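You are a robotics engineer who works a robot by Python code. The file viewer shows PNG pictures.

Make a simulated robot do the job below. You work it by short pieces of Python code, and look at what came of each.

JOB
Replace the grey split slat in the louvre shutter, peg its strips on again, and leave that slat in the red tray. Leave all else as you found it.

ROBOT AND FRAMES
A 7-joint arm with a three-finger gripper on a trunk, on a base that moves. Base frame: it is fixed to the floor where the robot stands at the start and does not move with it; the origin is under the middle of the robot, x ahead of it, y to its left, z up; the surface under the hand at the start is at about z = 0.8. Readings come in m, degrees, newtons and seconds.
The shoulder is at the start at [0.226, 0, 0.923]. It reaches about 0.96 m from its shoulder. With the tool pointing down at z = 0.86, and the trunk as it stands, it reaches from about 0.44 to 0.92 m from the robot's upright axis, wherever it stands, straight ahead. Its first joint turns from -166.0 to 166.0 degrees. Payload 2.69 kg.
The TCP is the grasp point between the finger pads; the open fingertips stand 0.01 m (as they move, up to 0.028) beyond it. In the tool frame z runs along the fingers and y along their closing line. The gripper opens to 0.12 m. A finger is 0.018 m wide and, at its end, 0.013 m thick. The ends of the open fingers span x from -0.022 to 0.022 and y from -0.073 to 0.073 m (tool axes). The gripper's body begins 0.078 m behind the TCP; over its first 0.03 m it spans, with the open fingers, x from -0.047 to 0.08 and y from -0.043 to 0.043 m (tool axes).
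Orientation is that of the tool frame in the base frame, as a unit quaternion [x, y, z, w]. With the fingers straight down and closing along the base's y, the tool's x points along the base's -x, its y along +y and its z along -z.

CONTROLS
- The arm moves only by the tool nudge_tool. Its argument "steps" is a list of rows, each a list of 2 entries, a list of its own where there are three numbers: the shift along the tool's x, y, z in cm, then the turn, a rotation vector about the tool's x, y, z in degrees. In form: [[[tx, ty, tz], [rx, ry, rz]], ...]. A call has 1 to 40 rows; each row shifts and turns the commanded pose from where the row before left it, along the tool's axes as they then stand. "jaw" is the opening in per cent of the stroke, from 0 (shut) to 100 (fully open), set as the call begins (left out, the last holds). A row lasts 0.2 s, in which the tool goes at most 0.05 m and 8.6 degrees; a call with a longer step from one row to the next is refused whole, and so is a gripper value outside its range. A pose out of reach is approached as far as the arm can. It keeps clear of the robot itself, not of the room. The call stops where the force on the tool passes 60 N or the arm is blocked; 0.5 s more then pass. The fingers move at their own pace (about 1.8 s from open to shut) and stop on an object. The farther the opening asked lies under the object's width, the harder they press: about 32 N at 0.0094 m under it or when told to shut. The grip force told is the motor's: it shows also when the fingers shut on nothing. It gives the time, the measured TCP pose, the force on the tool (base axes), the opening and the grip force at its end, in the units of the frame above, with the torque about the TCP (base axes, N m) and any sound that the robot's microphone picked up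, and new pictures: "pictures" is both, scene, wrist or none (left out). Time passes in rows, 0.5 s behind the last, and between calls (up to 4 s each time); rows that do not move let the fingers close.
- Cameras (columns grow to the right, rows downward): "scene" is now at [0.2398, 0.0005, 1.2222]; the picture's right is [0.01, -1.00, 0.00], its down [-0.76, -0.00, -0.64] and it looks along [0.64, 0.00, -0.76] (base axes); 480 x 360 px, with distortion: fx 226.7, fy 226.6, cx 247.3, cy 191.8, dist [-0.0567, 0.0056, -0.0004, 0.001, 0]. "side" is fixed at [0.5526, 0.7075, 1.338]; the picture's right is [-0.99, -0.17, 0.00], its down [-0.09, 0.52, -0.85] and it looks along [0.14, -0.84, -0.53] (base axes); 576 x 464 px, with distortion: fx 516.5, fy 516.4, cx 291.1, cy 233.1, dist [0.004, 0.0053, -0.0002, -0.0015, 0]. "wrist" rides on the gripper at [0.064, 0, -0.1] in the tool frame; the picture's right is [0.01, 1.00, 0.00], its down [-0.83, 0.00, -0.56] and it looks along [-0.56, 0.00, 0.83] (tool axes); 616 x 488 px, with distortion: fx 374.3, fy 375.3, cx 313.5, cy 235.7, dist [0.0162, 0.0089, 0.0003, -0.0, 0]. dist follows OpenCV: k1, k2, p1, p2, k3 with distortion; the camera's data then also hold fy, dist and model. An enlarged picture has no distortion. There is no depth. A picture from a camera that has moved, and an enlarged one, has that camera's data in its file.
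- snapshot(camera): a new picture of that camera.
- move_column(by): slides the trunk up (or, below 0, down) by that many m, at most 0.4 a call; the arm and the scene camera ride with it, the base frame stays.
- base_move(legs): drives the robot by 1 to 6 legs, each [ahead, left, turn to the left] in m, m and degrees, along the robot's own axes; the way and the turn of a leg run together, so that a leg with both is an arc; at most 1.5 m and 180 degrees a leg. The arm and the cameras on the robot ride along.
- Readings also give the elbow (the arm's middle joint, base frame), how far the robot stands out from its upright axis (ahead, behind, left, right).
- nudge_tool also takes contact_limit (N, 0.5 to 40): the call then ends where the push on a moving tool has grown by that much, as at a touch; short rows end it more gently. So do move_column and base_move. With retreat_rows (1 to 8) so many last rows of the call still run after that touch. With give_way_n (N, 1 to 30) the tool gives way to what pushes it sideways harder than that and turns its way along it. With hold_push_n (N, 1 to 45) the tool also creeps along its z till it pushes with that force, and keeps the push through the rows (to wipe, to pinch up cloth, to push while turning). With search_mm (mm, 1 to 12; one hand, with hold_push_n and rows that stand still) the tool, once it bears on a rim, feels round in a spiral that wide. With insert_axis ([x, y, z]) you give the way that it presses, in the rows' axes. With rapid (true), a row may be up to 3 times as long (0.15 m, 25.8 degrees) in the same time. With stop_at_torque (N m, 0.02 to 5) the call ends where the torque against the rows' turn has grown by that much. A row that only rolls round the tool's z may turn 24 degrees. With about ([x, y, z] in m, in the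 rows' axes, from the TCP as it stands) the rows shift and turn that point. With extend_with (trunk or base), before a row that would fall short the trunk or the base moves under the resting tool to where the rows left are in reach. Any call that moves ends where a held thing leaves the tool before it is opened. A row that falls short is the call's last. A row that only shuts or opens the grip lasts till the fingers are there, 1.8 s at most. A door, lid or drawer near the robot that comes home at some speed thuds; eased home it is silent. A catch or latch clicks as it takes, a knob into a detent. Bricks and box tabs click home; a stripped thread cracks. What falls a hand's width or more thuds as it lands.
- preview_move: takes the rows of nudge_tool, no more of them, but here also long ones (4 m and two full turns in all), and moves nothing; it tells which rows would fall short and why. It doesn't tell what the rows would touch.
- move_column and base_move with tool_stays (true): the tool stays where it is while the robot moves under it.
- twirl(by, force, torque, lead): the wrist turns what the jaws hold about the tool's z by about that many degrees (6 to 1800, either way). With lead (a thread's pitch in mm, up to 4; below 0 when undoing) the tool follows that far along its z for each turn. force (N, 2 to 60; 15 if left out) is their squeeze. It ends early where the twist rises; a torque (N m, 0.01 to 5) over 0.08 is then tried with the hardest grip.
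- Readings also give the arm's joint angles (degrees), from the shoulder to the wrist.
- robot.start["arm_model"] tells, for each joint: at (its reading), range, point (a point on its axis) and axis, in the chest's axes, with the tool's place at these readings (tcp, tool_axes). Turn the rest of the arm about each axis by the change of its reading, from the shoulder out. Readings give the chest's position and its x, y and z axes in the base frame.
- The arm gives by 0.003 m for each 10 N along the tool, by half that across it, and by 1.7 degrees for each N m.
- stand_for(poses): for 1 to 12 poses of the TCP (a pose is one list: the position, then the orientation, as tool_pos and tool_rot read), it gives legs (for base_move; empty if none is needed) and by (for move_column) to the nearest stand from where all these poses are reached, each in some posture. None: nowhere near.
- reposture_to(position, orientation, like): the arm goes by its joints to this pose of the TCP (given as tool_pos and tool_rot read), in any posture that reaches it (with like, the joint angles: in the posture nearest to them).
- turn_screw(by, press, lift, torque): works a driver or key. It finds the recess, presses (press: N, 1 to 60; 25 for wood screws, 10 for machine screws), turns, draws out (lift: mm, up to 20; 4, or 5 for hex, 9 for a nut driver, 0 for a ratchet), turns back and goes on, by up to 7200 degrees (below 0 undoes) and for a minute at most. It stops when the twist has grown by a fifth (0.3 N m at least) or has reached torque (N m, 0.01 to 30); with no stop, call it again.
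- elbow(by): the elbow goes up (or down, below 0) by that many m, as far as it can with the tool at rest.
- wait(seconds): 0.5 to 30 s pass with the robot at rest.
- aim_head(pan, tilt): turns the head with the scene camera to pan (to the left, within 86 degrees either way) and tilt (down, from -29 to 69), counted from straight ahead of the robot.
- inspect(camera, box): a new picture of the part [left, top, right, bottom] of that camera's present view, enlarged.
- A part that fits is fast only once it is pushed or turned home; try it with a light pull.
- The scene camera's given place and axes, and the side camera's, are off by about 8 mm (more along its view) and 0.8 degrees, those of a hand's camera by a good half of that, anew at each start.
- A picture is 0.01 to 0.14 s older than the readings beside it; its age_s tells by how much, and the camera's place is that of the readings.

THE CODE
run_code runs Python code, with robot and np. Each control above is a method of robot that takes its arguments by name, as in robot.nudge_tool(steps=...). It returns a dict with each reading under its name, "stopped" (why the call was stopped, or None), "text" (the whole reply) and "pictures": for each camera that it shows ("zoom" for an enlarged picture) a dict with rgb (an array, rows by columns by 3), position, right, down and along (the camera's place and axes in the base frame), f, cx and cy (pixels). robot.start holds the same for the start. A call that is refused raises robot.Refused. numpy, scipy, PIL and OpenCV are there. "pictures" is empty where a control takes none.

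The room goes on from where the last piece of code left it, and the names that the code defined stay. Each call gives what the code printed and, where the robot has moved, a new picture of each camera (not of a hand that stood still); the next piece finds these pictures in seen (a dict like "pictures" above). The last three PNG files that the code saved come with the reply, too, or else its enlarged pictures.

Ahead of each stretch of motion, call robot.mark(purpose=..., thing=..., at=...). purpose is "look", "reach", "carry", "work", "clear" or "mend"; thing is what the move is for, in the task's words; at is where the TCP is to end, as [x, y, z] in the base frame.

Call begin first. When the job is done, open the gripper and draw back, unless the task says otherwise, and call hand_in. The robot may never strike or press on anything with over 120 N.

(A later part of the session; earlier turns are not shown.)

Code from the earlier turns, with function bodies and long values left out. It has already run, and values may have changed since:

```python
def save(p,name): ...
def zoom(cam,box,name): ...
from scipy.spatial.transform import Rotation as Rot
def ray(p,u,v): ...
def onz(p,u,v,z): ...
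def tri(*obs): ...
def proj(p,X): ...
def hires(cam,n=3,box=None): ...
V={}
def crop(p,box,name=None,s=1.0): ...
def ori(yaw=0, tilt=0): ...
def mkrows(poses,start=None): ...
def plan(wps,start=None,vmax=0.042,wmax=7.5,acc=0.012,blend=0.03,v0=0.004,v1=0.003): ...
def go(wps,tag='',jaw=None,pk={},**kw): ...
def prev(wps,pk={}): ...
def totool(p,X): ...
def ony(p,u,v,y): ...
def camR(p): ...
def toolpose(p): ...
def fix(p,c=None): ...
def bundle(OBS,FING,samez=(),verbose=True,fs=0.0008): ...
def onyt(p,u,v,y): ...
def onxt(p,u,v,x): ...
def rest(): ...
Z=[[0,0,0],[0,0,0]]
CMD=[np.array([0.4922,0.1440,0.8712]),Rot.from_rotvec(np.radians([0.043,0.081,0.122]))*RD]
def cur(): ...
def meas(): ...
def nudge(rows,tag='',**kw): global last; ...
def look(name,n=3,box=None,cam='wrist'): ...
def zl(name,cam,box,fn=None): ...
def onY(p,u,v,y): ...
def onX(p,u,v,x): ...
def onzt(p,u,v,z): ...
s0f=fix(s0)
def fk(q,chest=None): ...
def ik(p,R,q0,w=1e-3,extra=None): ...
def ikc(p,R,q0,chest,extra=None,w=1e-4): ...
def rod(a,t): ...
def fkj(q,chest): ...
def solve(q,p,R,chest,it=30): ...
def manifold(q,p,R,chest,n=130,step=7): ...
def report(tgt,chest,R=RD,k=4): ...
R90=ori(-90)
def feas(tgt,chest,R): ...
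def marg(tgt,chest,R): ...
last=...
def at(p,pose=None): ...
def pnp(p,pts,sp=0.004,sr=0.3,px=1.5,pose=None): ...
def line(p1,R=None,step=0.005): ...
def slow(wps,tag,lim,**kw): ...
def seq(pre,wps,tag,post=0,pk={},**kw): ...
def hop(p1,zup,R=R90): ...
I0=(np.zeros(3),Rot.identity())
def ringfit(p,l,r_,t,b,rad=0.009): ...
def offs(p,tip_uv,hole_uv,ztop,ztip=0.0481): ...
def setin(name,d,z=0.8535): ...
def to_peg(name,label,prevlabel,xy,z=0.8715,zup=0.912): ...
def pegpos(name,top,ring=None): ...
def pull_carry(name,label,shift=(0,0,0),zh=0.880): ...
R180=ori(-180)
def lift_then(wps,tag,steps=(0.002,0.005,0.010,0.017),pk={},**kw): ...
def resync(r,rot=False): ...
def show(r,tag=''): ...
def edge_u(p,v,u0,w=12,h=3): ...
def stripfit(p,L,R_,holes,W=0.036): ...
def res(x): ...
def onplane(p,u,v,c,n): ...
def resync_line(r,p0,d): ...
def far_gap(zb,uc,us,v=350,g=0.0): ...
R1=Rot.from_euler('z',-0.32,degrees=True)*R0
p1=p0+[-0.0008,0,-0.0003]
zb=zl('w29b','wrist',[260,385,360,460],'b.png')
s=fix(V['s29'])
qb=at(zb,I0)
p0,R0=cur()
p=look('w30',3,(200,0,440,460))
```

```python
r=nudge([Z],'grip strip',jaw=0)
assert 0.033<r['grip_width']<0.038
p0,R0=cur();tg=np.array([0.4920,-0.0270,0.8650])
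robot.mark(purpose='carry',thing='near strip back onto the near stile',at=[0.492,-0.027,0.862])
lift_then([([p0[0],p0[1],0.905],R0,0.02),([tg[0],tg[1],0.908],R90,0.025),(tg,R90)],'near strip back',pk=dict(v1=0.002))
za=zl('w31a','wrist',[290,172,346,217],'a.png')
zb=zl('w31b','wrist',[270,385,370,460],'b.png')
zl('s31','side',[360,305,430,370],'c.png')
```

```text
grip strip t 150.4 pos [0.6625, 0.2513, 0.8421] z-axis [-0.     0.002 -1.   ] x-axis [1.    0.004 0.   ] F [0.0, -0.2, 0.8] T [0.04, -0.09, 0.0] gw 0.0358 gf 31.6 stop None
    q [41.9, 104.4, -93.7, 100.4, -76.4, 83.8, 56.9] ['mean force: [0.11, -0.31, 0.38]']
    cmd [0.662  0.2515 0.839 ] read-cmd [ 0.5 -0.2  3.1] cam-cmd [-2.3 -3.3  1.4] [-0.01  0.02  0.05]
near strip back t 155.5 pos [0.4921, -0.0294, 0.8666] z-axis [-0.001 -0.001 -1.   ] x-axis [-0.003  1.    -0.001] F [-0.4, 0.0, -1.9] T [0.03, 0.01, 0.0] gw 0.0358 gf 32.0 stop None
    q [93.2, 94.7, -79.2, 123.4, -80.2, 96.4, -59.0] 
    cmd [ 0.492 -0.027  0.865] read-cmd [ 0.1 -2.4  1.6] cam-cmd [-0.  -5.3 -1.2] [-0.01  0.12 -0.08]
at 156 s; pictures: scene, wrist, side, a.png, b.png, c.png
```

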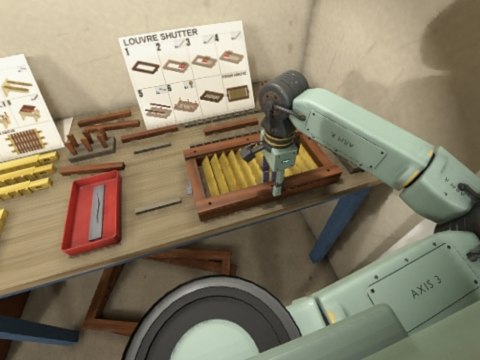

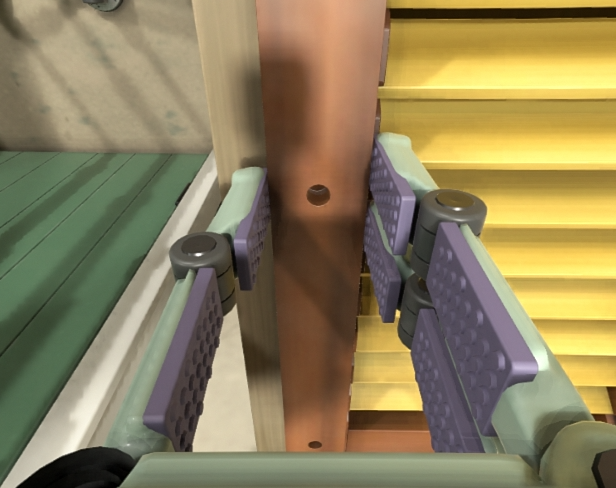

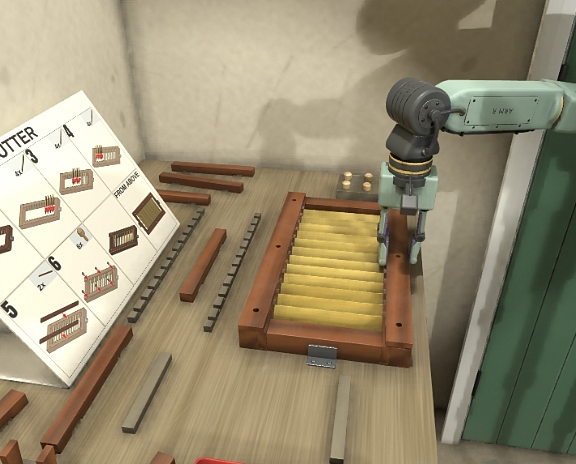

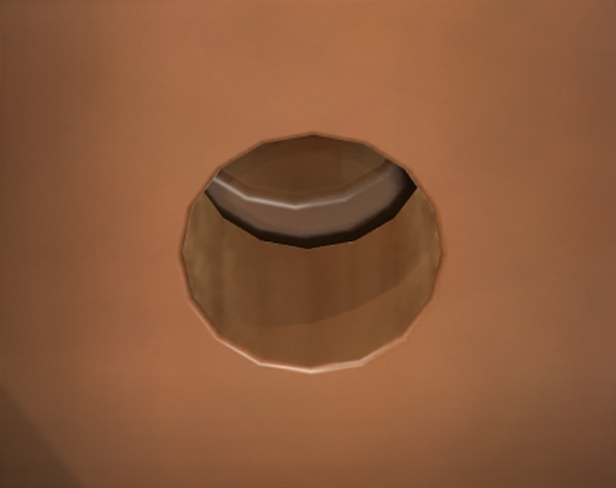

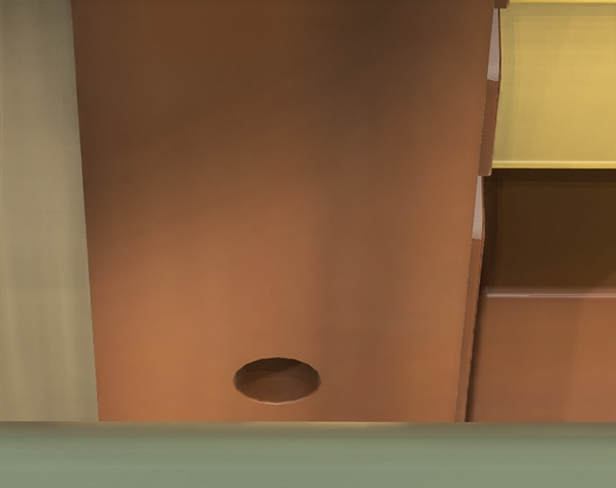

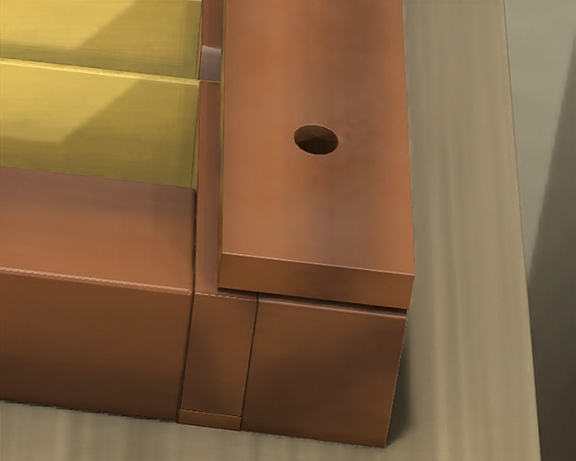

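```python
qa,qb=at(za,I0),at(zb,I0)
print('strip bottom far vertex',onz(qa,308,249,0.030))
for g in (0.0015,0.002,0.003): print(g,'frame hole far vertex',onz(qa,299,208,0.030+g))
for g in (0.0015,0.002,0.003):
    a=onz(qb,edge_u(zb,330,476,4),330,0.030+g);b=onz(qb,edge_u(zb,330,464,4),330,0.022);print(g,'far gap',(a[1]-b[1])*1000,'rail in',onz(qb,550,295,0.03+g),'far hole',onz(qb,277,381,0.022))
q11=at(V['w11'],I0);w11=V['w11']
print('ref far gap',onz(q11,edge_u(w11,1310,741,2),1310,0.0315)-onz(q11,edge_u(w11,1310,735,2),1310,0.0235),'rail in',onz(q11,850,1288,0.0315),'far hole',onz(q11,644,1317,0.0235))
s=fix(V['s31']);print('frame corner',onY(s,406,314,0.179),'strip',onY(s,409,309,0.179),onY(s,415,275,0.179),onY(s,219,289,0.179),'comb',onY(s,194,293,0.179))
zc=zl('w31c','wrist',[340,10,420,74],'a.png')
save(crop(V['w11'],(700,1180,860,1350),s=3),'b.png')
```

```text
strip bottom far vertex [-0.0025 -0.0002  0.03  ]
0.0015 frame hole far vertex [-0.0016 -0.0005  0.0315]
0.002 frame hole far vertex [-0.0019 -0.0005  0.032 ]
0.003 frame hole far vertex [-0.0024 -0.0005  0.033 ]
0.0015 far gap 2.9013215484454054 rail in [-0.1712  0.0294  0.0315] far hole [-0.1697  0.0009  0.022 ]
0.002 far gap 2.9992152088590824 rail in [-0.1721  0.0295  0.032 ] far hole [-0.1697  0.0009  0.022 ]
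0.003 far gap 3.1950025296864326 rail in [-0.1739  0.0297  0.033 ] far hole [-0.1697  0.0009  0.022 ]
ref far gap [-0.015   0.0023  0.008 ] rail in [-0.171   0.0447  0.0315] far hole [-0.1674  0.0005  0.0235]
frame corner [0.4741 0.179  0.8331] strip [0.4738 0.179  0.8345] [0.4738 0.179  0.8433] [0.5092 0.179  0.8337] comb [0.5138 0.179  0.8319]
at 156 s; pictures: a.png, b.png
```

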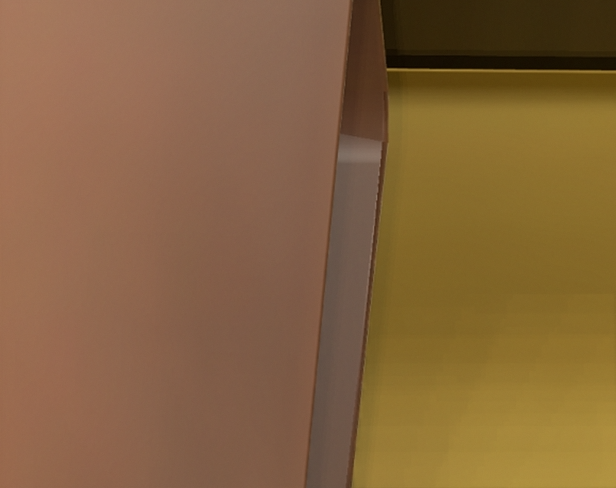

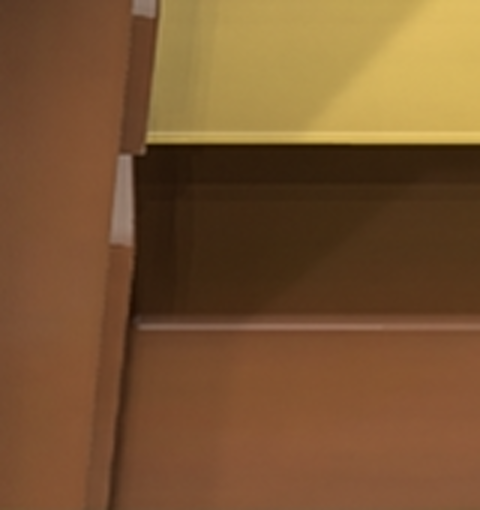

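```python
p0,R0=cur();p1=p0+[-0.0002,0.0005,-0.0014]
r=nudge(mkrows([(p1,R0),(p1+[0,0,-0.0012],R0),(p1+[0,0,-0.002],R0)]),'set down',contact_limit=3)
if r['stopped']: resync_line(r,p1,np.array([0,0,-1.]))
za=zl('w32a','wrist',[290,172,346,217],'a.png')
zb=zl('w32b','wrist',[270,385,370,460],'b.png')
zl('s32','side',[360,305,430,370],'c.png')
```

```text
set down t 157.0 pos [0.4924, -0.0283, 0.8643] z-axis [-0.003 -0.    -1.   ] x-axis [-0.003  1.     0.   ] F [0.8, -0.7, 0.1] T [0.06, 0.0, 0.01] gw 0.0358 gf 32.3 stop stopped in row 3: the force on the tool changed by as much as was asked; the commanded pose now lies on the row's line, as far along as the tool got
    q [93.2, 94.6, -79.4, 123.6, -80.3, 96.3, -58.9] ["stopped in row 3: the force on the tool changed by as much as was asked; the commanded pose now lies on the row's line, as far along as the tool got"]
    cmd [ 0.4918 -0.0265  0.8616] read-cmd [ 0.6 -1.8  2.7] cam-cmd [ 0.8 -3.5  1.6] [ 0.07  0.06 -0.01]
    resynced cmd [ 0.4918 -0.0265  0.8629]
at 157 s; pictures: scene, wrist, side, a.png, b.png, c.png
```

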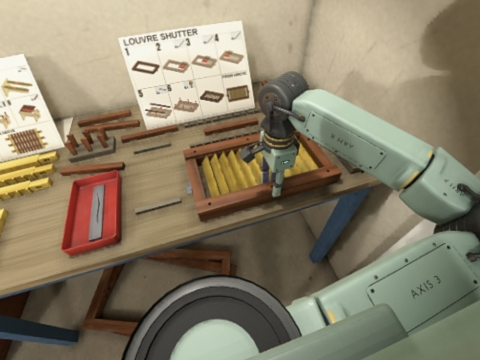

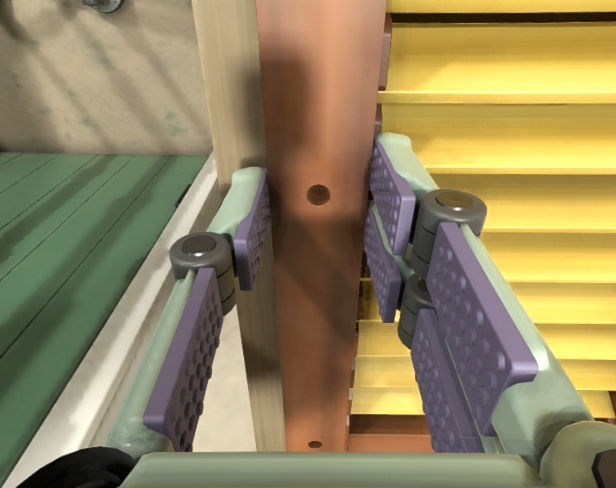

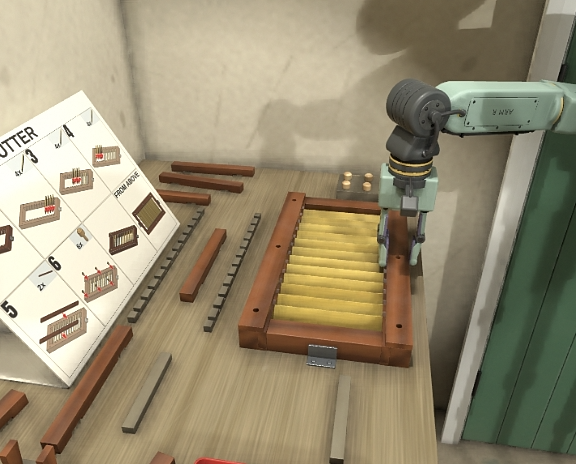

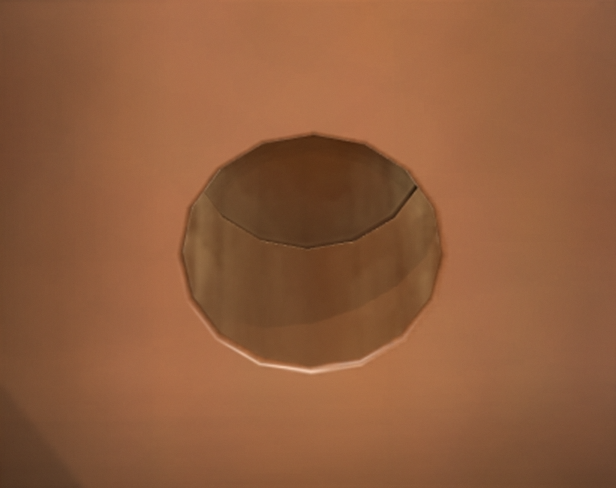

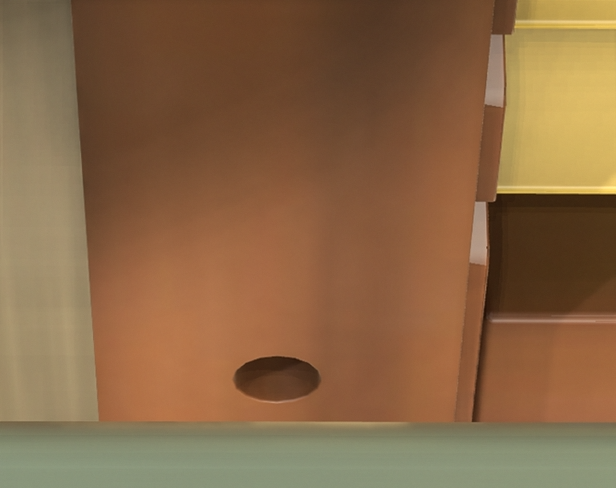

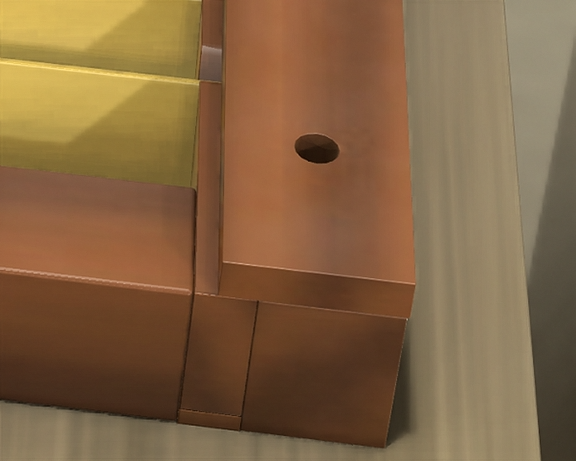

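```python
BH={'nl':(0.5087,-0.3024),'nm':(0.5088,-0.3474),'nr':(0.5535,-0.3474),'fr':(0.5985,-0.3474),'fm':(0.5537,-0.3025),'fl':(0.5984,-0.3027)}
LBL={'nl':'near-left peg','nm':'near-middle peg','nr':'near-right peg','fr':'far-right peg','fm':'far-middle peg','fl':'far-left peg'}
ZB=0.8522
p0,R0=cur()
robot.mark(purpose='clear',thing='near strip, left on its stile',at=[p0[0],p0[1],0.89])
seq(1,[([p0[0],p0[1],0.885],R0)],'open+up',jaw=40,pk=dict(acc=0.008,v1=0.008))
robot.mark(purpose='reach',thing=LBL['nm']+' in the block',at=[*BH['nm'],ZB])
r=go([([p0[0],p0[1]-0.03,0.905],R90,0.025),([*BH['nm'],0.90],R90,0.025),([*BH['nm'],ZB],R90)],'to block nm',jaw=26,pk=dict(acc=0.009,v0=0.008,v1=0.002))
zl('b_nm','wrist',[260,130,380,250],'a.png')
zl('s33','side',[360,305,430,370],'b.png')
zl('s33b','side',[228,290,298,355],'c.png')
```

```text
open+up t 158.4 pos [0.4928, -0.0271, 0.8861] z-axis [ 0.004 -0.001 -1.   ] x-axis [ 0.     1.    -0.001] F [0.6, 0.2, -1.0] T [0.02, 0.01, -0.02] gw 0.0486 gf 0.0 stop None
    q [93.1, 96.1, -76.8, 122.9, -77.8, 97.6, -59.0] 
    cmd [ 0.4918 -0.0265  0.885 ] read-cmd [ 1.  -0.6  1.1] cam-cmd [-0.  -4.1  0.7] [-0.11 -0.26  0.02]
to block nm t 161.4 pos [0.5107, -0.3485, 0.8539] z-axis [ 0.004 -0.001 -1.   ] x-axis [ 0.     1.    -0.001] F [1.6, -1.1, 2.2] T [-0.03, 0.0, -0.01] gw 0.0317 gf 0.1 stop None
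    q [89.9, 94.7, -86.0, 67.8, -87.2, 95.3, -112.1] 
    cmd [ 0.5088 -0.3474  0.8522] read-cmd [ 1.9 -1.1  1.7] cam-cmd [ 1.9 -2.7  2.4] [-0.1  -0.28  0.02]
at 161 s; pictures: scene, wrist, side, a.png, b.png, c.png
```

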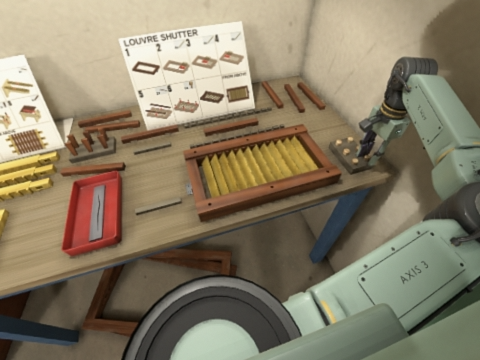

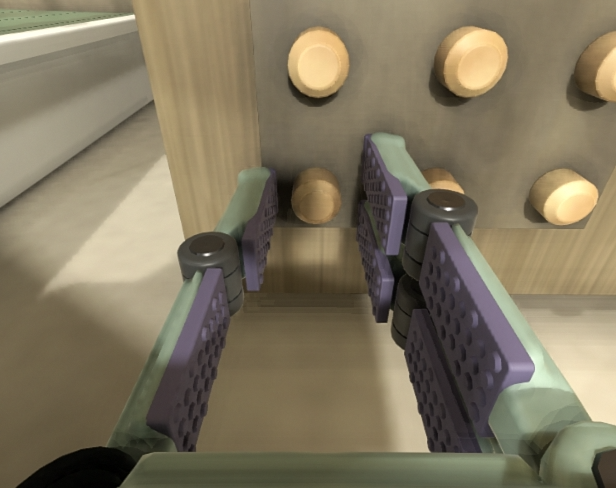

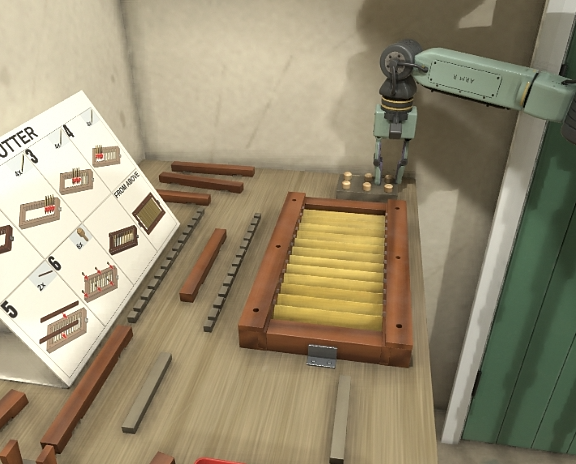

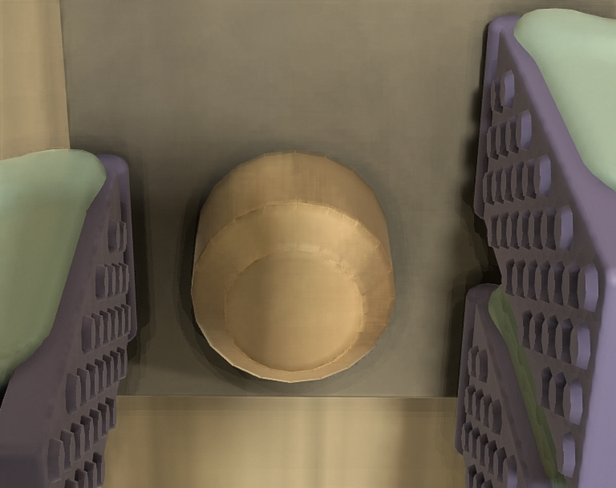

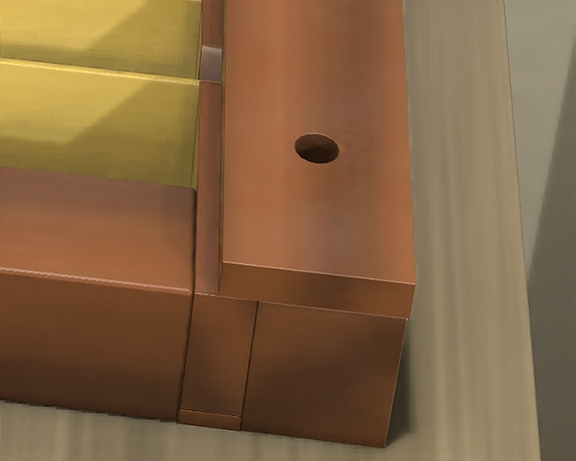

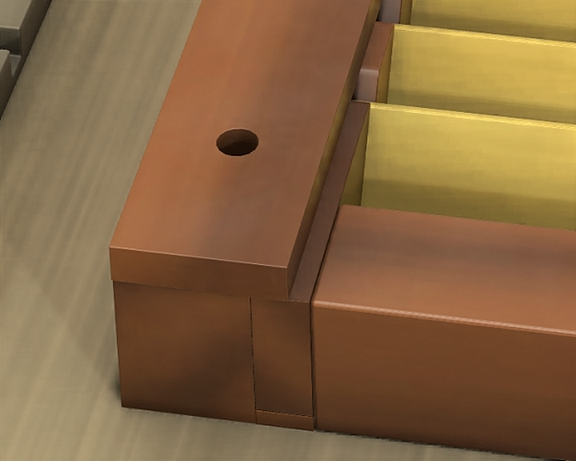

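```python
print(ringfit(V['b_nm'],192,395,201,382))
HP={'nl':(0.4921,0.1446),'nm':(0.4919,-0.0256),'nr':(0.4922,-0.1962),'fr':(0.6953,-0.1960),'fm':(0.6953,-0.0256),'fl':(0.6955,0.1450)}
def fetch(name,shift=(0,0,0),zh=0.8975):
    p0,R0=cur();p0=p0+np.array(shift);hx,hy=HP[name]
    rows=[Z] if np.linalg.norm(shift)<1e-4 else mkrows([(p0,R0)])+[Z]*3
    r=nudge(rows,'grip',jaw=0)
    if not 0.015<r['grip_width']<0.0195 or r['grasp_force']<25: print('BAD GRIP'); return
    robot.mark(purpose='carry',thing=LBL[name]+' to its hole in the strip',at=[hx,hy,0.8715])
    first=[(p0+[0,0,d],R0) for d in (0.003,0.008,0.016,0.027)]
    restp=plan([([p0[0],p0[1],0.925],R0,0.03),([hx,hy,0.925],R90,0.02),([hx,hy,zh],R90)],start=first[-1],v0=0.014,acc=0.009,v1=0.002)
    r=nudge(mkrows(first+restp),'carry '+name)
    zl('i_'+name,'wrist',[280,135,360,230],'a.png')
fetch('nm',(-0.0008,0,0.0008))
```

```text
(array([-0.0002, -0.001 ,  0.0198]), array([-0.5,  0.5,  0.6, -0.6]))
grip t 162.4 pos [0.5088, -0.3487, 0.854] z-axis [ 0.004 -0.001 -1.   ] x-axis [ 0.     1.    -0.001] F [-0.3, 0.9, 0.4] T [-0.04, 0.01, 0.0] gw 0.0172 gf 32.5 stop None
    q [90.2, 94.7, -85.9, 68.2, -87.2, 95.2, -112.0] ['mean force: [-0.31, -0.16, 0.5]']
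    cmd [ 0.508  -0.3474  0.853 ] read-cmd [ 0.8 -1.3  1. ] cam-cmd [ 1.3 -3.7 -0.5] [-0.06 -0.33 -0.03]
carry nm t 166.1 pos [0.4923, -0.0273, 0.9006] z-axis [ 0.004 -0.001 -1.   ] x-axis [ 0.     1.    -0.001] F [0.7, 0.5, 0.3] T [0.01, 0.01, -0.01] gw 0.0172 gf 31.7 stop None
    q [94.0, 101.2, -77.6, 122.4, -74.1, 94.1, -60.1] 
    cmd [ 0.4919 -0.0256  0.8975] read-cmd [ 0.4 -1.7  3.1] cam-cmd [ 0.6 -4.7  1.2] [-0.12 -0.27  0.11]
at 166 s; pictures: scene, wrist, side, a.png
```

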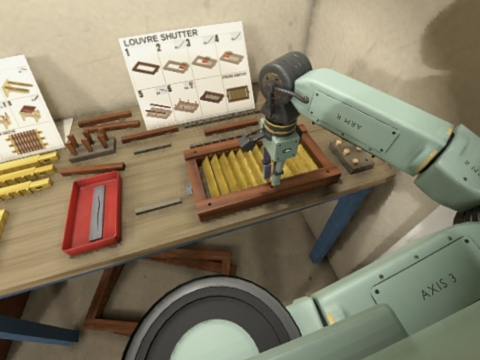

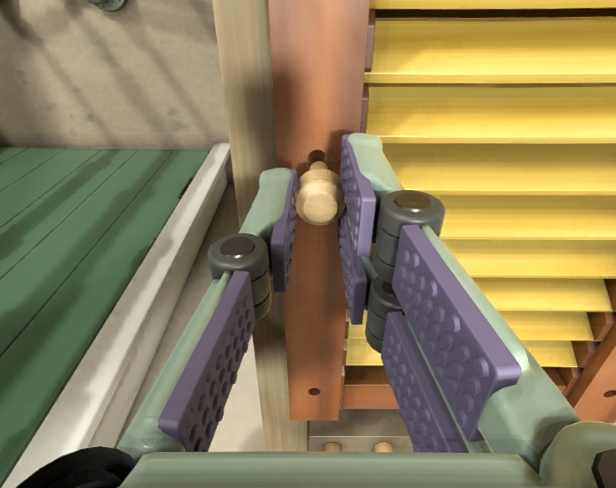

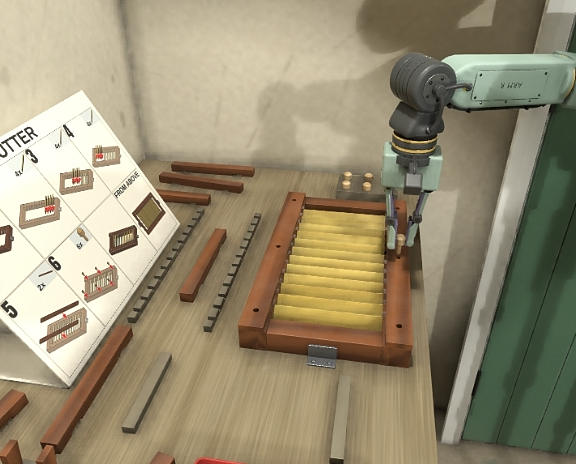

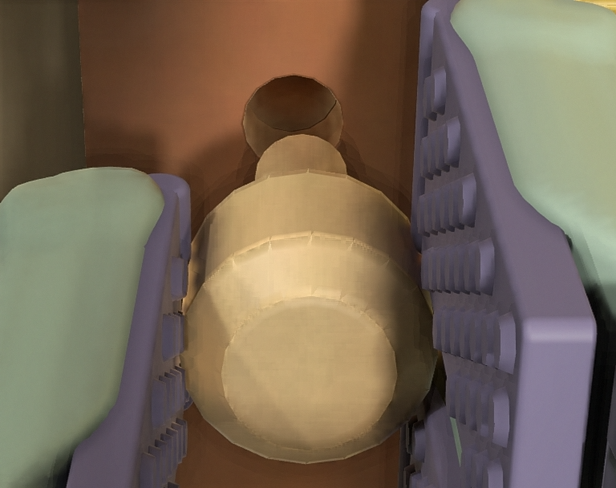

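```python
def offs2(name,tip,holefront,ring,holeu=None):
    p=V['i_'+name];q=at(p,I0);tp,R=p['cmd']
    rg,_=ringfit(p,*ring);zt=rg[2]+0.029
    zr=0.5*(last['tool_pos'][2]-0.8431)+0.5*(tp[2]+0.0022-0.8431)
    t=onz(q,*tip,zt)-[0.004,0,0];h=onz(q,*holefront,zr)-[0.00455,0,0]
    d=R.apply(np.r_[(h-t)[:2],0]);print('ring',rg,'tip',t,'hole',h,'shift',d,'read-cmd',np.array(last['tool_pos'])-tp);return d,rg
d,rg=offs2('nm',(302,135),(294,75),(181,438,232,463))
def enter(name,d,zend=0.869,lim=6):
    p0,R0=cur();p1=p0+d+[0,0,-0.003]
    zs=np.r_[np.arange(p1[2]-0.0025,p1[2]-0.011,-0.0025),np.arange(p1[2]-0.0135,zend,-0.0035),zend]
    r=nudge(mkrows([(p1,R90)]+[([p1[0],p1[1],z],R90) for z in zs]),'enter '+name,contact_limit=lim)
    if r['stopped']: resync_line(r,p1,np.array([0,0,-1.]))
    return r
r=enter('nm',d*0.7)
zl('e_nm','wrist',[260,130,380,250],'a.png')
zl('es_nm','side',[370,225,440,285],'b.png')
```

```text
ring [-0.0001  0.0004  0.0188] tip [-0.0001  0.0004  0.0478] hole [ 0.0009 -0.0002  0.057 ] shift [-0.0005  0.001   0.    ] read-cmd [ 0.0004 -0.0017  0.0031]
enter nm t 168.5 pos [0.4915, -0.0276, 0.8784] z-axis [ 0.004 -0.001 -1.   ] x-axis [ 0.     1.    -0.001] F [0.1, -0.3, -2.3] T [-0.03, -0.06, -0.01] gw 0.0172 gf 31.1 stop stopped in row 10: the force on the tool changed by as much as was asked; the commanded pose now lies on the row's line, as far along as the tool got
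    q [94.1, 99.7, -80.2, 123.7, -76.7, 92.4, -59.6] ["stopped in row 10: the force on the tool changed by as much as was asked; the commanded pose now lies on the row's line, as far along as the tool got"]
    cmd [ 0.4915 -0.0249  0.869 ] read-cmd [-0.  -2.7  9.4] cam-cmd [ 0.1 -4.9  7.6] [-0.07 -0.32  0.09]
    resynced cmd [ 0.4915 -0.0249  0.877 ]
at 169 s; pictures: scene, wrist, side, a.png, b.png
```

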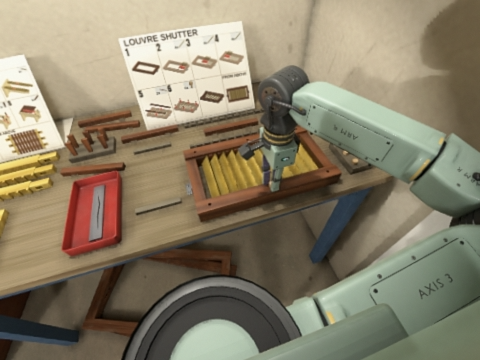

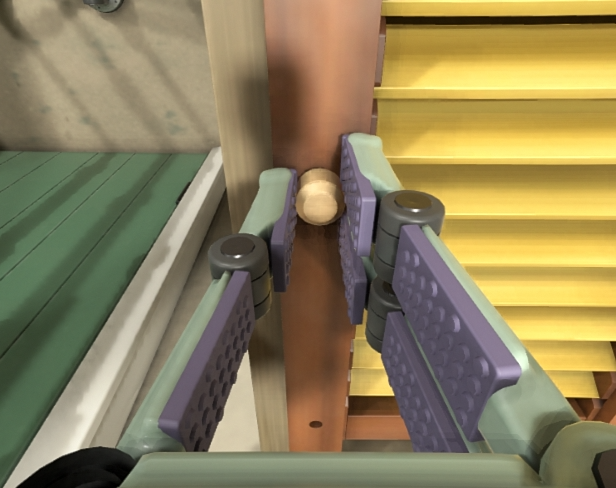

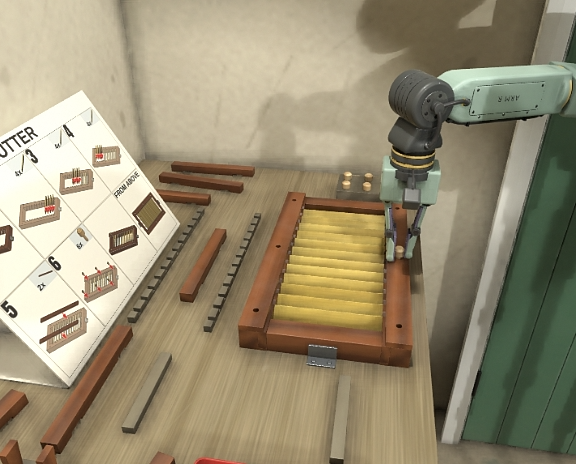

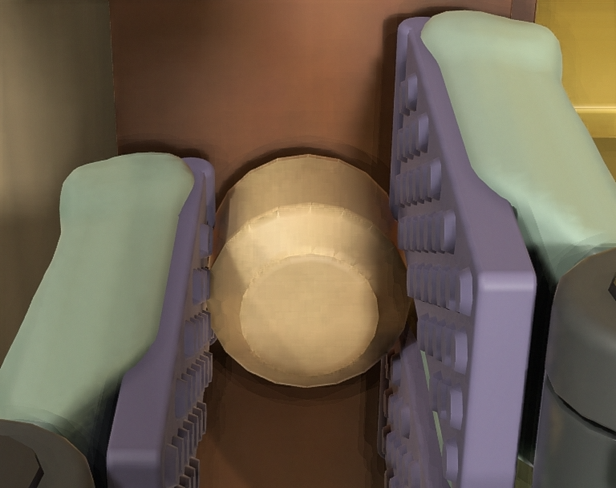

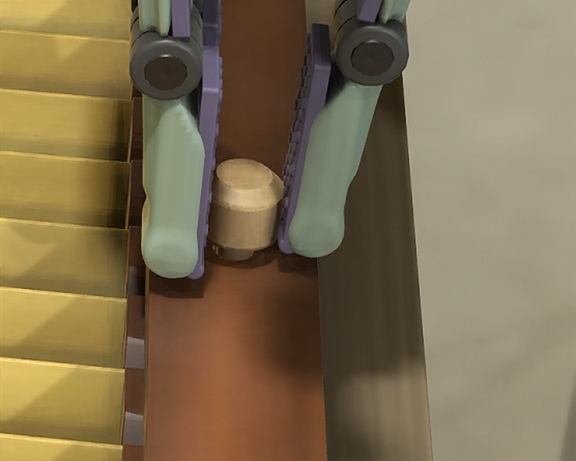

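```python
def press(name,depth=0.016,lim=28):
    p0,R0=cur()
    robot.mark(purpose='work',thing=LBL[name]+': press it home',at=[p0[0],p0[1],0.8715])
    r=nudge(mkrows(line(p0+[0,0,-depth],step=0.002)),'press '+name,contact_limit=lim)
    if r['stopped']: resync_line(r,p0,np.array([0,0,-1.]))
    return r
r=press('nm')
zl('e_nm','wrist',[260,130,380,250],'a.png')
zl('es_nm','side',[370,225,440,285],'b.png')
```

```text
press nm t 170.6 pos [0.4923, -0.0263, 0.8726] z-axis [ 0.006 -0.003 -1.   ] x-axis [ 0.     1.    -0.003] F [-2.8, -2.7, 24.6] T [0.04, 0.22, -0.04] gw 0.0172 gf 32.0 stop None
    q [93.9, 99.3, -81.2, 123.8, -77.6, 92.0, -59.5] ['heard: snap']
    cmd [ 0.4915 -0.0249  0.861 ] read-cmd [ 0.8 -1.4 11.6] cam-cmd [-1.3 -2.9  9.8] [-0.06 -0.37 -0.06]
at 171 s; pictures: scene, wrist, side, a.png, b.png
```

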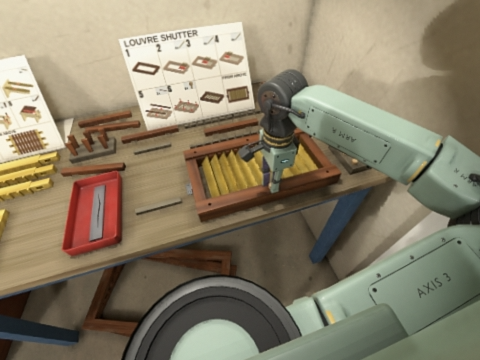

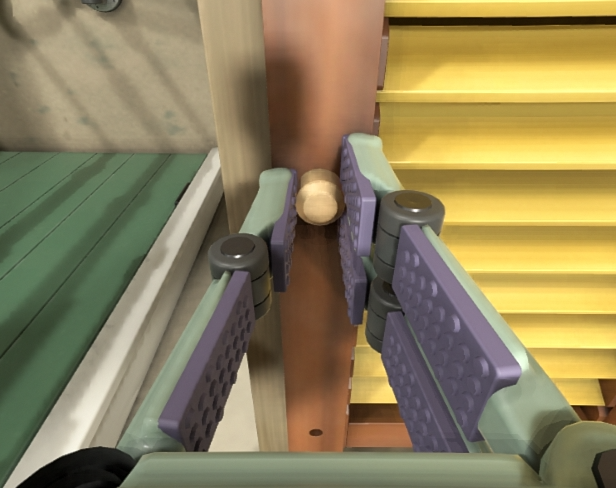

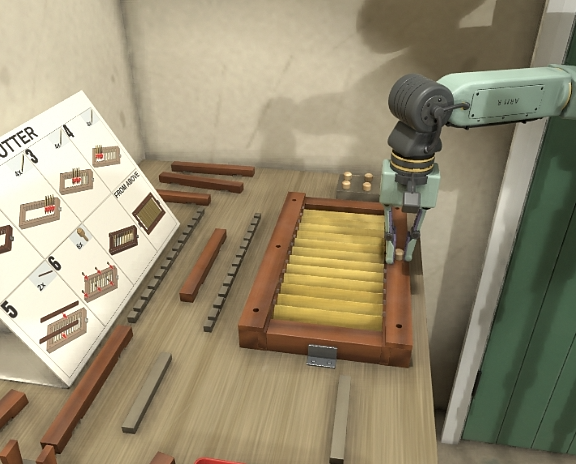

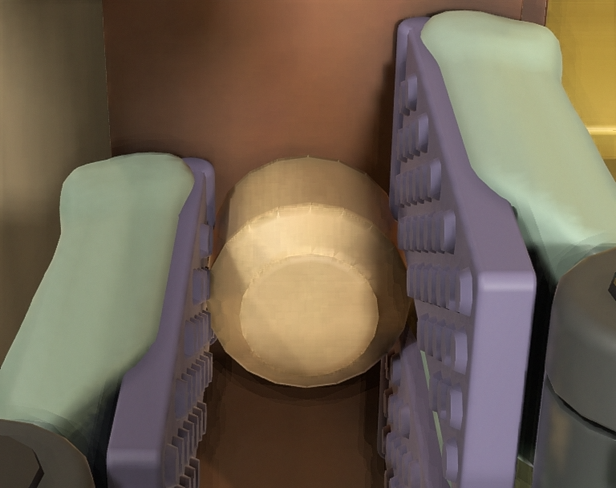

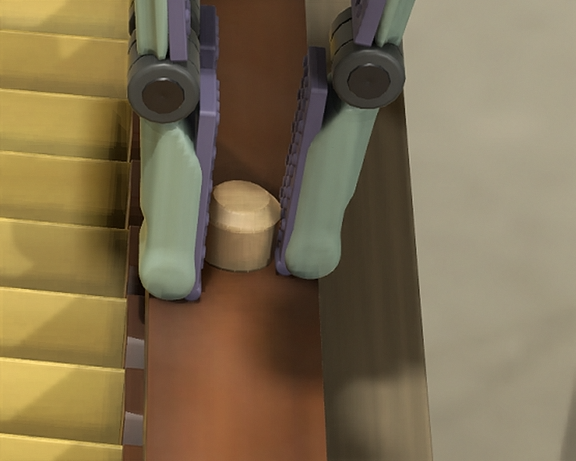

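```python
def tug(name,extra=0.0005):
    p0,R0=cur();zr=last['tool_pos'][2];zt=zr+extra
    robot.mark(purpose='work',thing=LBL[name]+': try it with a light pull',at=[p0[0],p0[1],zr])
    poses=plan([([p0[0],p0[1],zt],R0)],vmax=0.005,acc=0.003,v0=0.004,v1=0.001)
    r=nudge(mkrows(poses)+[Z]*2,'tug '+name)
    print('   z moved',r['tool_pos'][2]-zr);return r
r=tug('nm')
zl('es_nm2','side',[370,225,440,285],'b.png')
```

```text
tug nm t 171.9 pos [0.4926, -0.0264, 0.8726] z-axis [-0.001  0.001 -1.   ] x-axis [-0.003  1.     0.001] F [-3.5, 0.0, -9.0] T [0.05, 0.08, -0.01] gw 0.0172 gf 32.3 stop None
    q [93.9, 99.4, -81.0, 123.7, -77.2, 92.2, -59.6] ['mean force: [-2.66, 0.62, -8.43]']
    cmd [ 0.4915 -0.0249  0.8731] read-cmd [ 1.1 -1.5 -0.5] cam-cmd [ 0.1 -5.2 -1.9] [-0.03 -0.03 -0.05]
   z moved 0.0
at 172 s; pictures: scene, wrist, side, b.png
```

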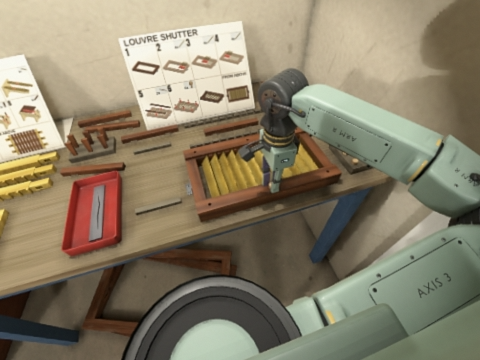

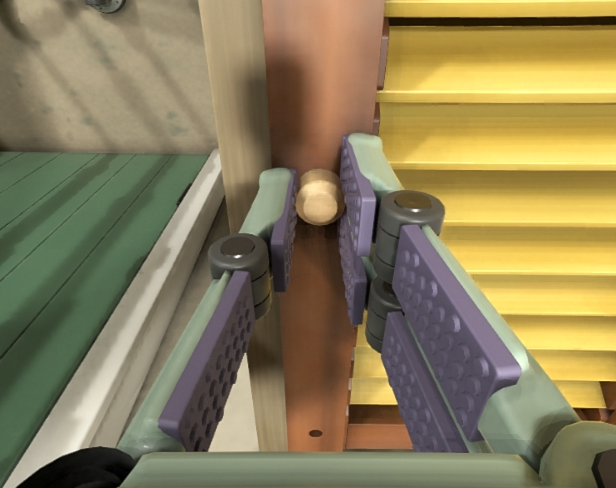

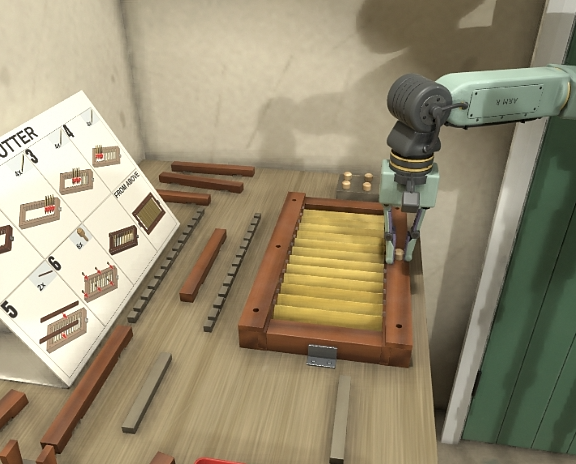

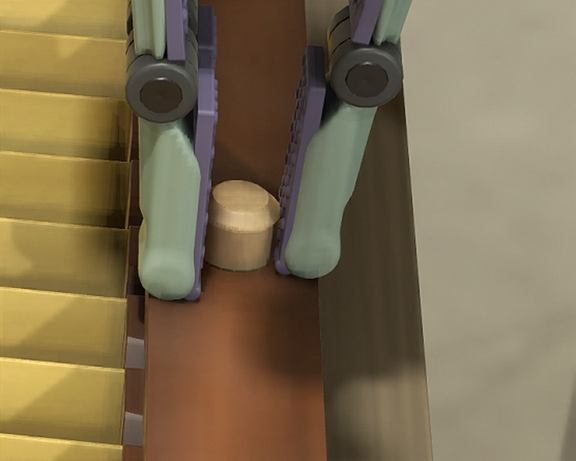

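```python
CMD[0]=CMD[0]+[0,0,0.001]
def to_block(name,prevname):
    p0,R0=cur()
    robot.mark(purpose='clear',thing=LBL[prevname]+', left in the strip',at=[p0[0],p0[1],0.905])
    nudge([Z],'open',jaw=26)
    robot.mark(purpose='reach',thing=LBL[name]+' in the block',at=[*BH[name],0.853])
    r=go([([p0[0],p0[1],0.912],R90,0.02),([*BH[name],0.908],R90,0.025),([*BH[name],0.853],R90)],'to block '+name,pk=dict(acc=0.009,v1=0.002))
    zl('b_'+name,'wrist',[260,130,380,250],'a.png')
to_block('nl','nm')
```

```text
open t 173.1 pos [0.4918, -0.0262, 0.8722] z-axis [ 0.001  0.001 -1.   ] x-axis [-0.003  1.     0.001] F [-0.8, -0.2, 2.0] T [-0.01, -0.01, 0.02] gw 0.0304 gf 0.0 stop None
    q [93.9, 99.4, -81.0, 123.6, -77.1, 92.2, -59.7] ['mean force: [-0.71, -0.18, 0.7]']
    cmd [ 0.4915 -0.0249  0.8741] read-cmd [ 0.3 -1.3 -1.9] cam-cmd [-0.6 -4.7 -3. ] [-0.   -0.1   0.03]
to block nl t 176.2 pos [0.5092, -0.3039, 0.8542] z-axis [ 0.004 -0.004 -1.   ] x-axis [ 0.     1.    -0.004] F [0.1, -1.2, 1.7] T [0.0, -0.02, 0.02] gw 0.0304 gf 0.0 stop None
    q [93.3, 95.0, -85.9, 79.3, -85.9, 94.8, -103.9] 
    cmd [ 0.5087 -0.3024  0.853 ] read-cmd [ 0.5 -1.5  1.2] cam-cmd [ 0.8 -3.6  0.1] [-0.1  -0.27 -0.09]
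at 176 s; pictures: scene, wrist, side, a.png
```

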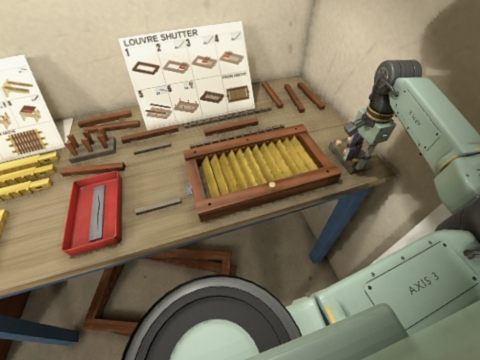

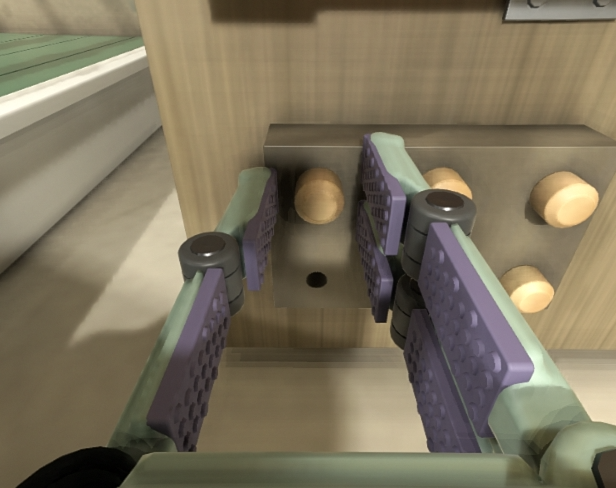

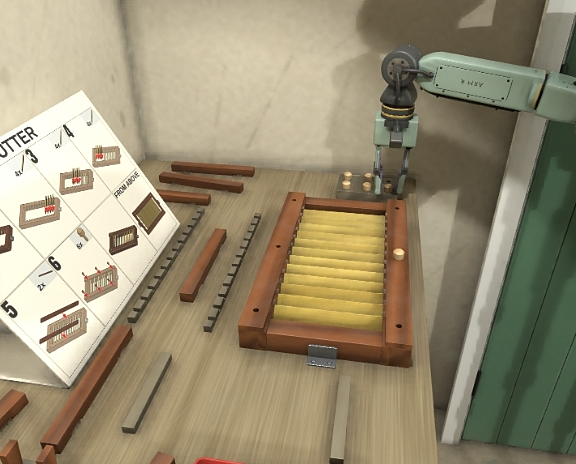

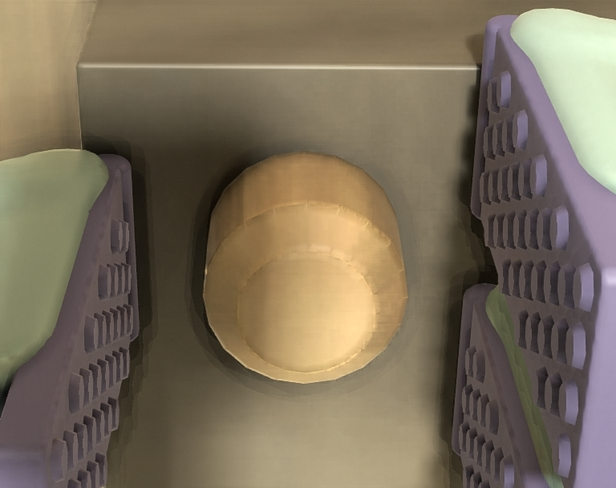

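```python
HP['nl']=(0.4918,0.1450)
fetch('nl')
zl('is_nl','side',[365,290,435,350],'b.png')
```

```text
grip t 177.1 pos [0.5094, -0.3025, 0.8529] z-axis [ 0.001 -0.004 -1.   ] x-axis [ 0.     1.    -0.004] F [-0.9, 0.1, 0.9] T [0.02, 0.03, 0.0] gw 0.017 gf 31.9 stop None
    q [93.3, 95.0, -85.9, 79.3, -85.9, 94.8, -103.9] ['mean force: [-0.91, -0.24, 1.51]']
    cmd [ 0.5087 -0.3024  0.853 ] read-cmd [ 0.7 -0.1 -0.1] cam-cmd [ 0.8 -3.4 -0.4] [-0.09 -0.19 -0.06]
carry nl t 181.4 pos [0.4909, 0.143, 0.8974] z-axis [ 0.003  0.003 -1.   ] x-axis [-0.003  1.     0.003] F [1.0, 0.9, -0.1] T [-0.03, 0.02, 0.01] gw 0.017 gf 32.3 stop None
    q [75.8, 107.9, -77.5, 132.6, -68.6, 86.6, -32.1] 
    cmd [0.4918 0.145  0.8975] read-cmd [-0.9 -2.  -0.1] cam-cmd [-1.  -4.1 -1.9] [ 0.05 -0.37 -0.1 ]
at 181 s; pictures: scene, wrist, side, a.png, b.png
```

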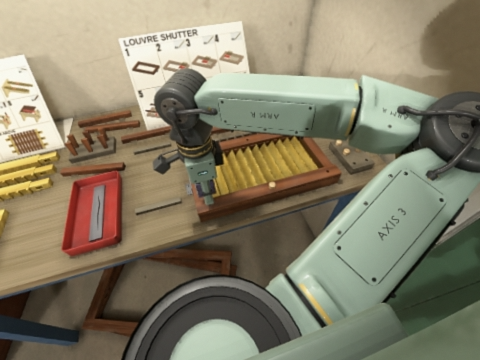

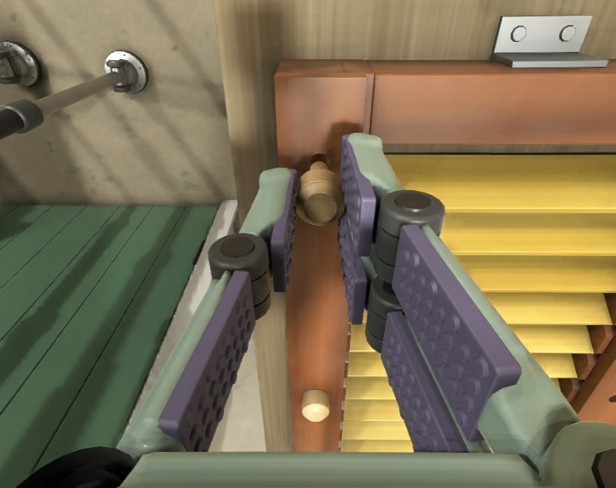

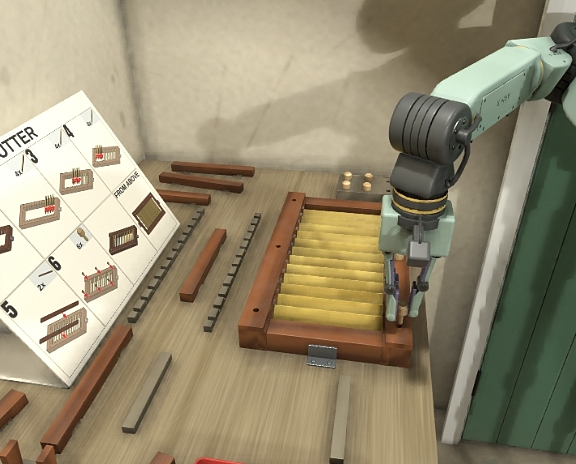

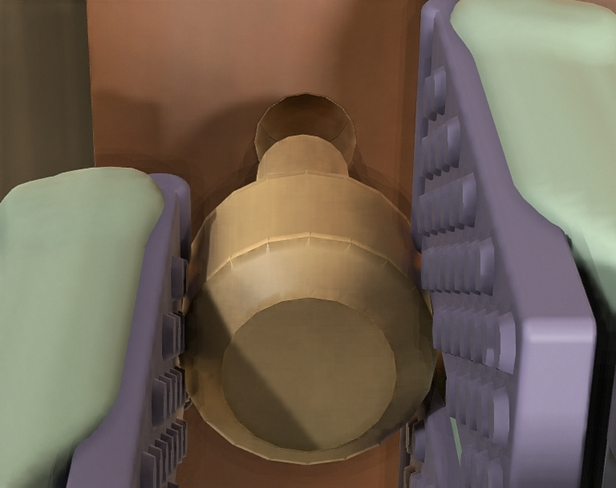

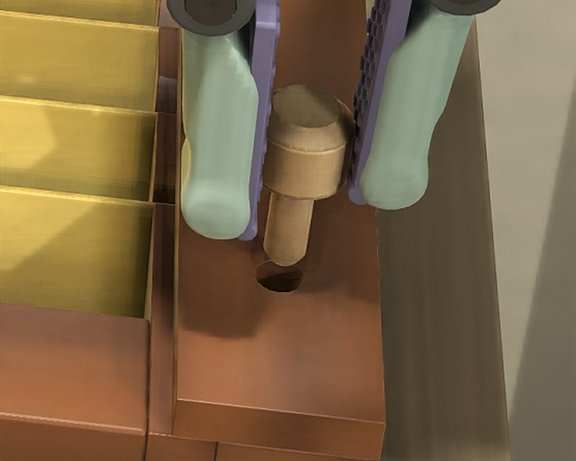

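```python
CMD[0]=CMD[0]+[0,0,-0.0015];V['i_nl']['cmd']=cur()
def seat(name,d):
    r=enter(name,d,zend=0.872)
    if r['tool_pos'][2]>0.8825: print('NOT IN'); return False
    p0,_=cur()
    r=press(name,depth=p0[2]-0.8615)
    if 'snap' not in r['text']: print('NO SNAP'); return False
    r=tug(name,extra=-0.0008)
    return 'pop' not in r['text']
d,rg=offs2('nl',(303,135),(305,94),(181,438,233,464))
ok=seat('nl',d*0.7+[0.0002,0,0])
zl('es_nl','side',[365,290,435,350],'a.png')
```

```text
ring [-0.0001  0.0004  0.0188] tip [-0.0001  0.0004  0.0478] hole [0.0001 0.0007 0.0547] shift [0.0003 0.0002 0.    ] read-cmd [-0.0009 -0.002   0.0014]
enter nl t 183.4 pos [0.4918, 0.1444, 0.883] z-axis [-0.001  0.001 -1.   ] x-axis [-0.001  1.     0.001] F [-1.8, 0.3, -2.6] T [-0.01, 0.01, -0.01] gw 0.017 gf 31.8 stop stopped in row 7: the force on the tool changed by as much as was asked; the commanded pose now lies on the row's line, as far along as the tool got
    q [75.3, 107.2, -79.5, 133.0, -70.3, 85.7, -31.7] ["stopped in row 7: the force on the tool changed by as much as was asked; the commanded pose now lies on the row's line, as far along as the tool got"]
    cmd [0.4922 0.1452 0.872 ] read-cmd [-0.4 -0.8 11. ] cam-cmd [ 0.2 -4.8 10.4] [0.05 0.09 0.07]
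    resynced cmd [0.4922 0.1452 0.8816]
NOT IN
at 183 s; pictures: scene, wrist, side, a.png
```

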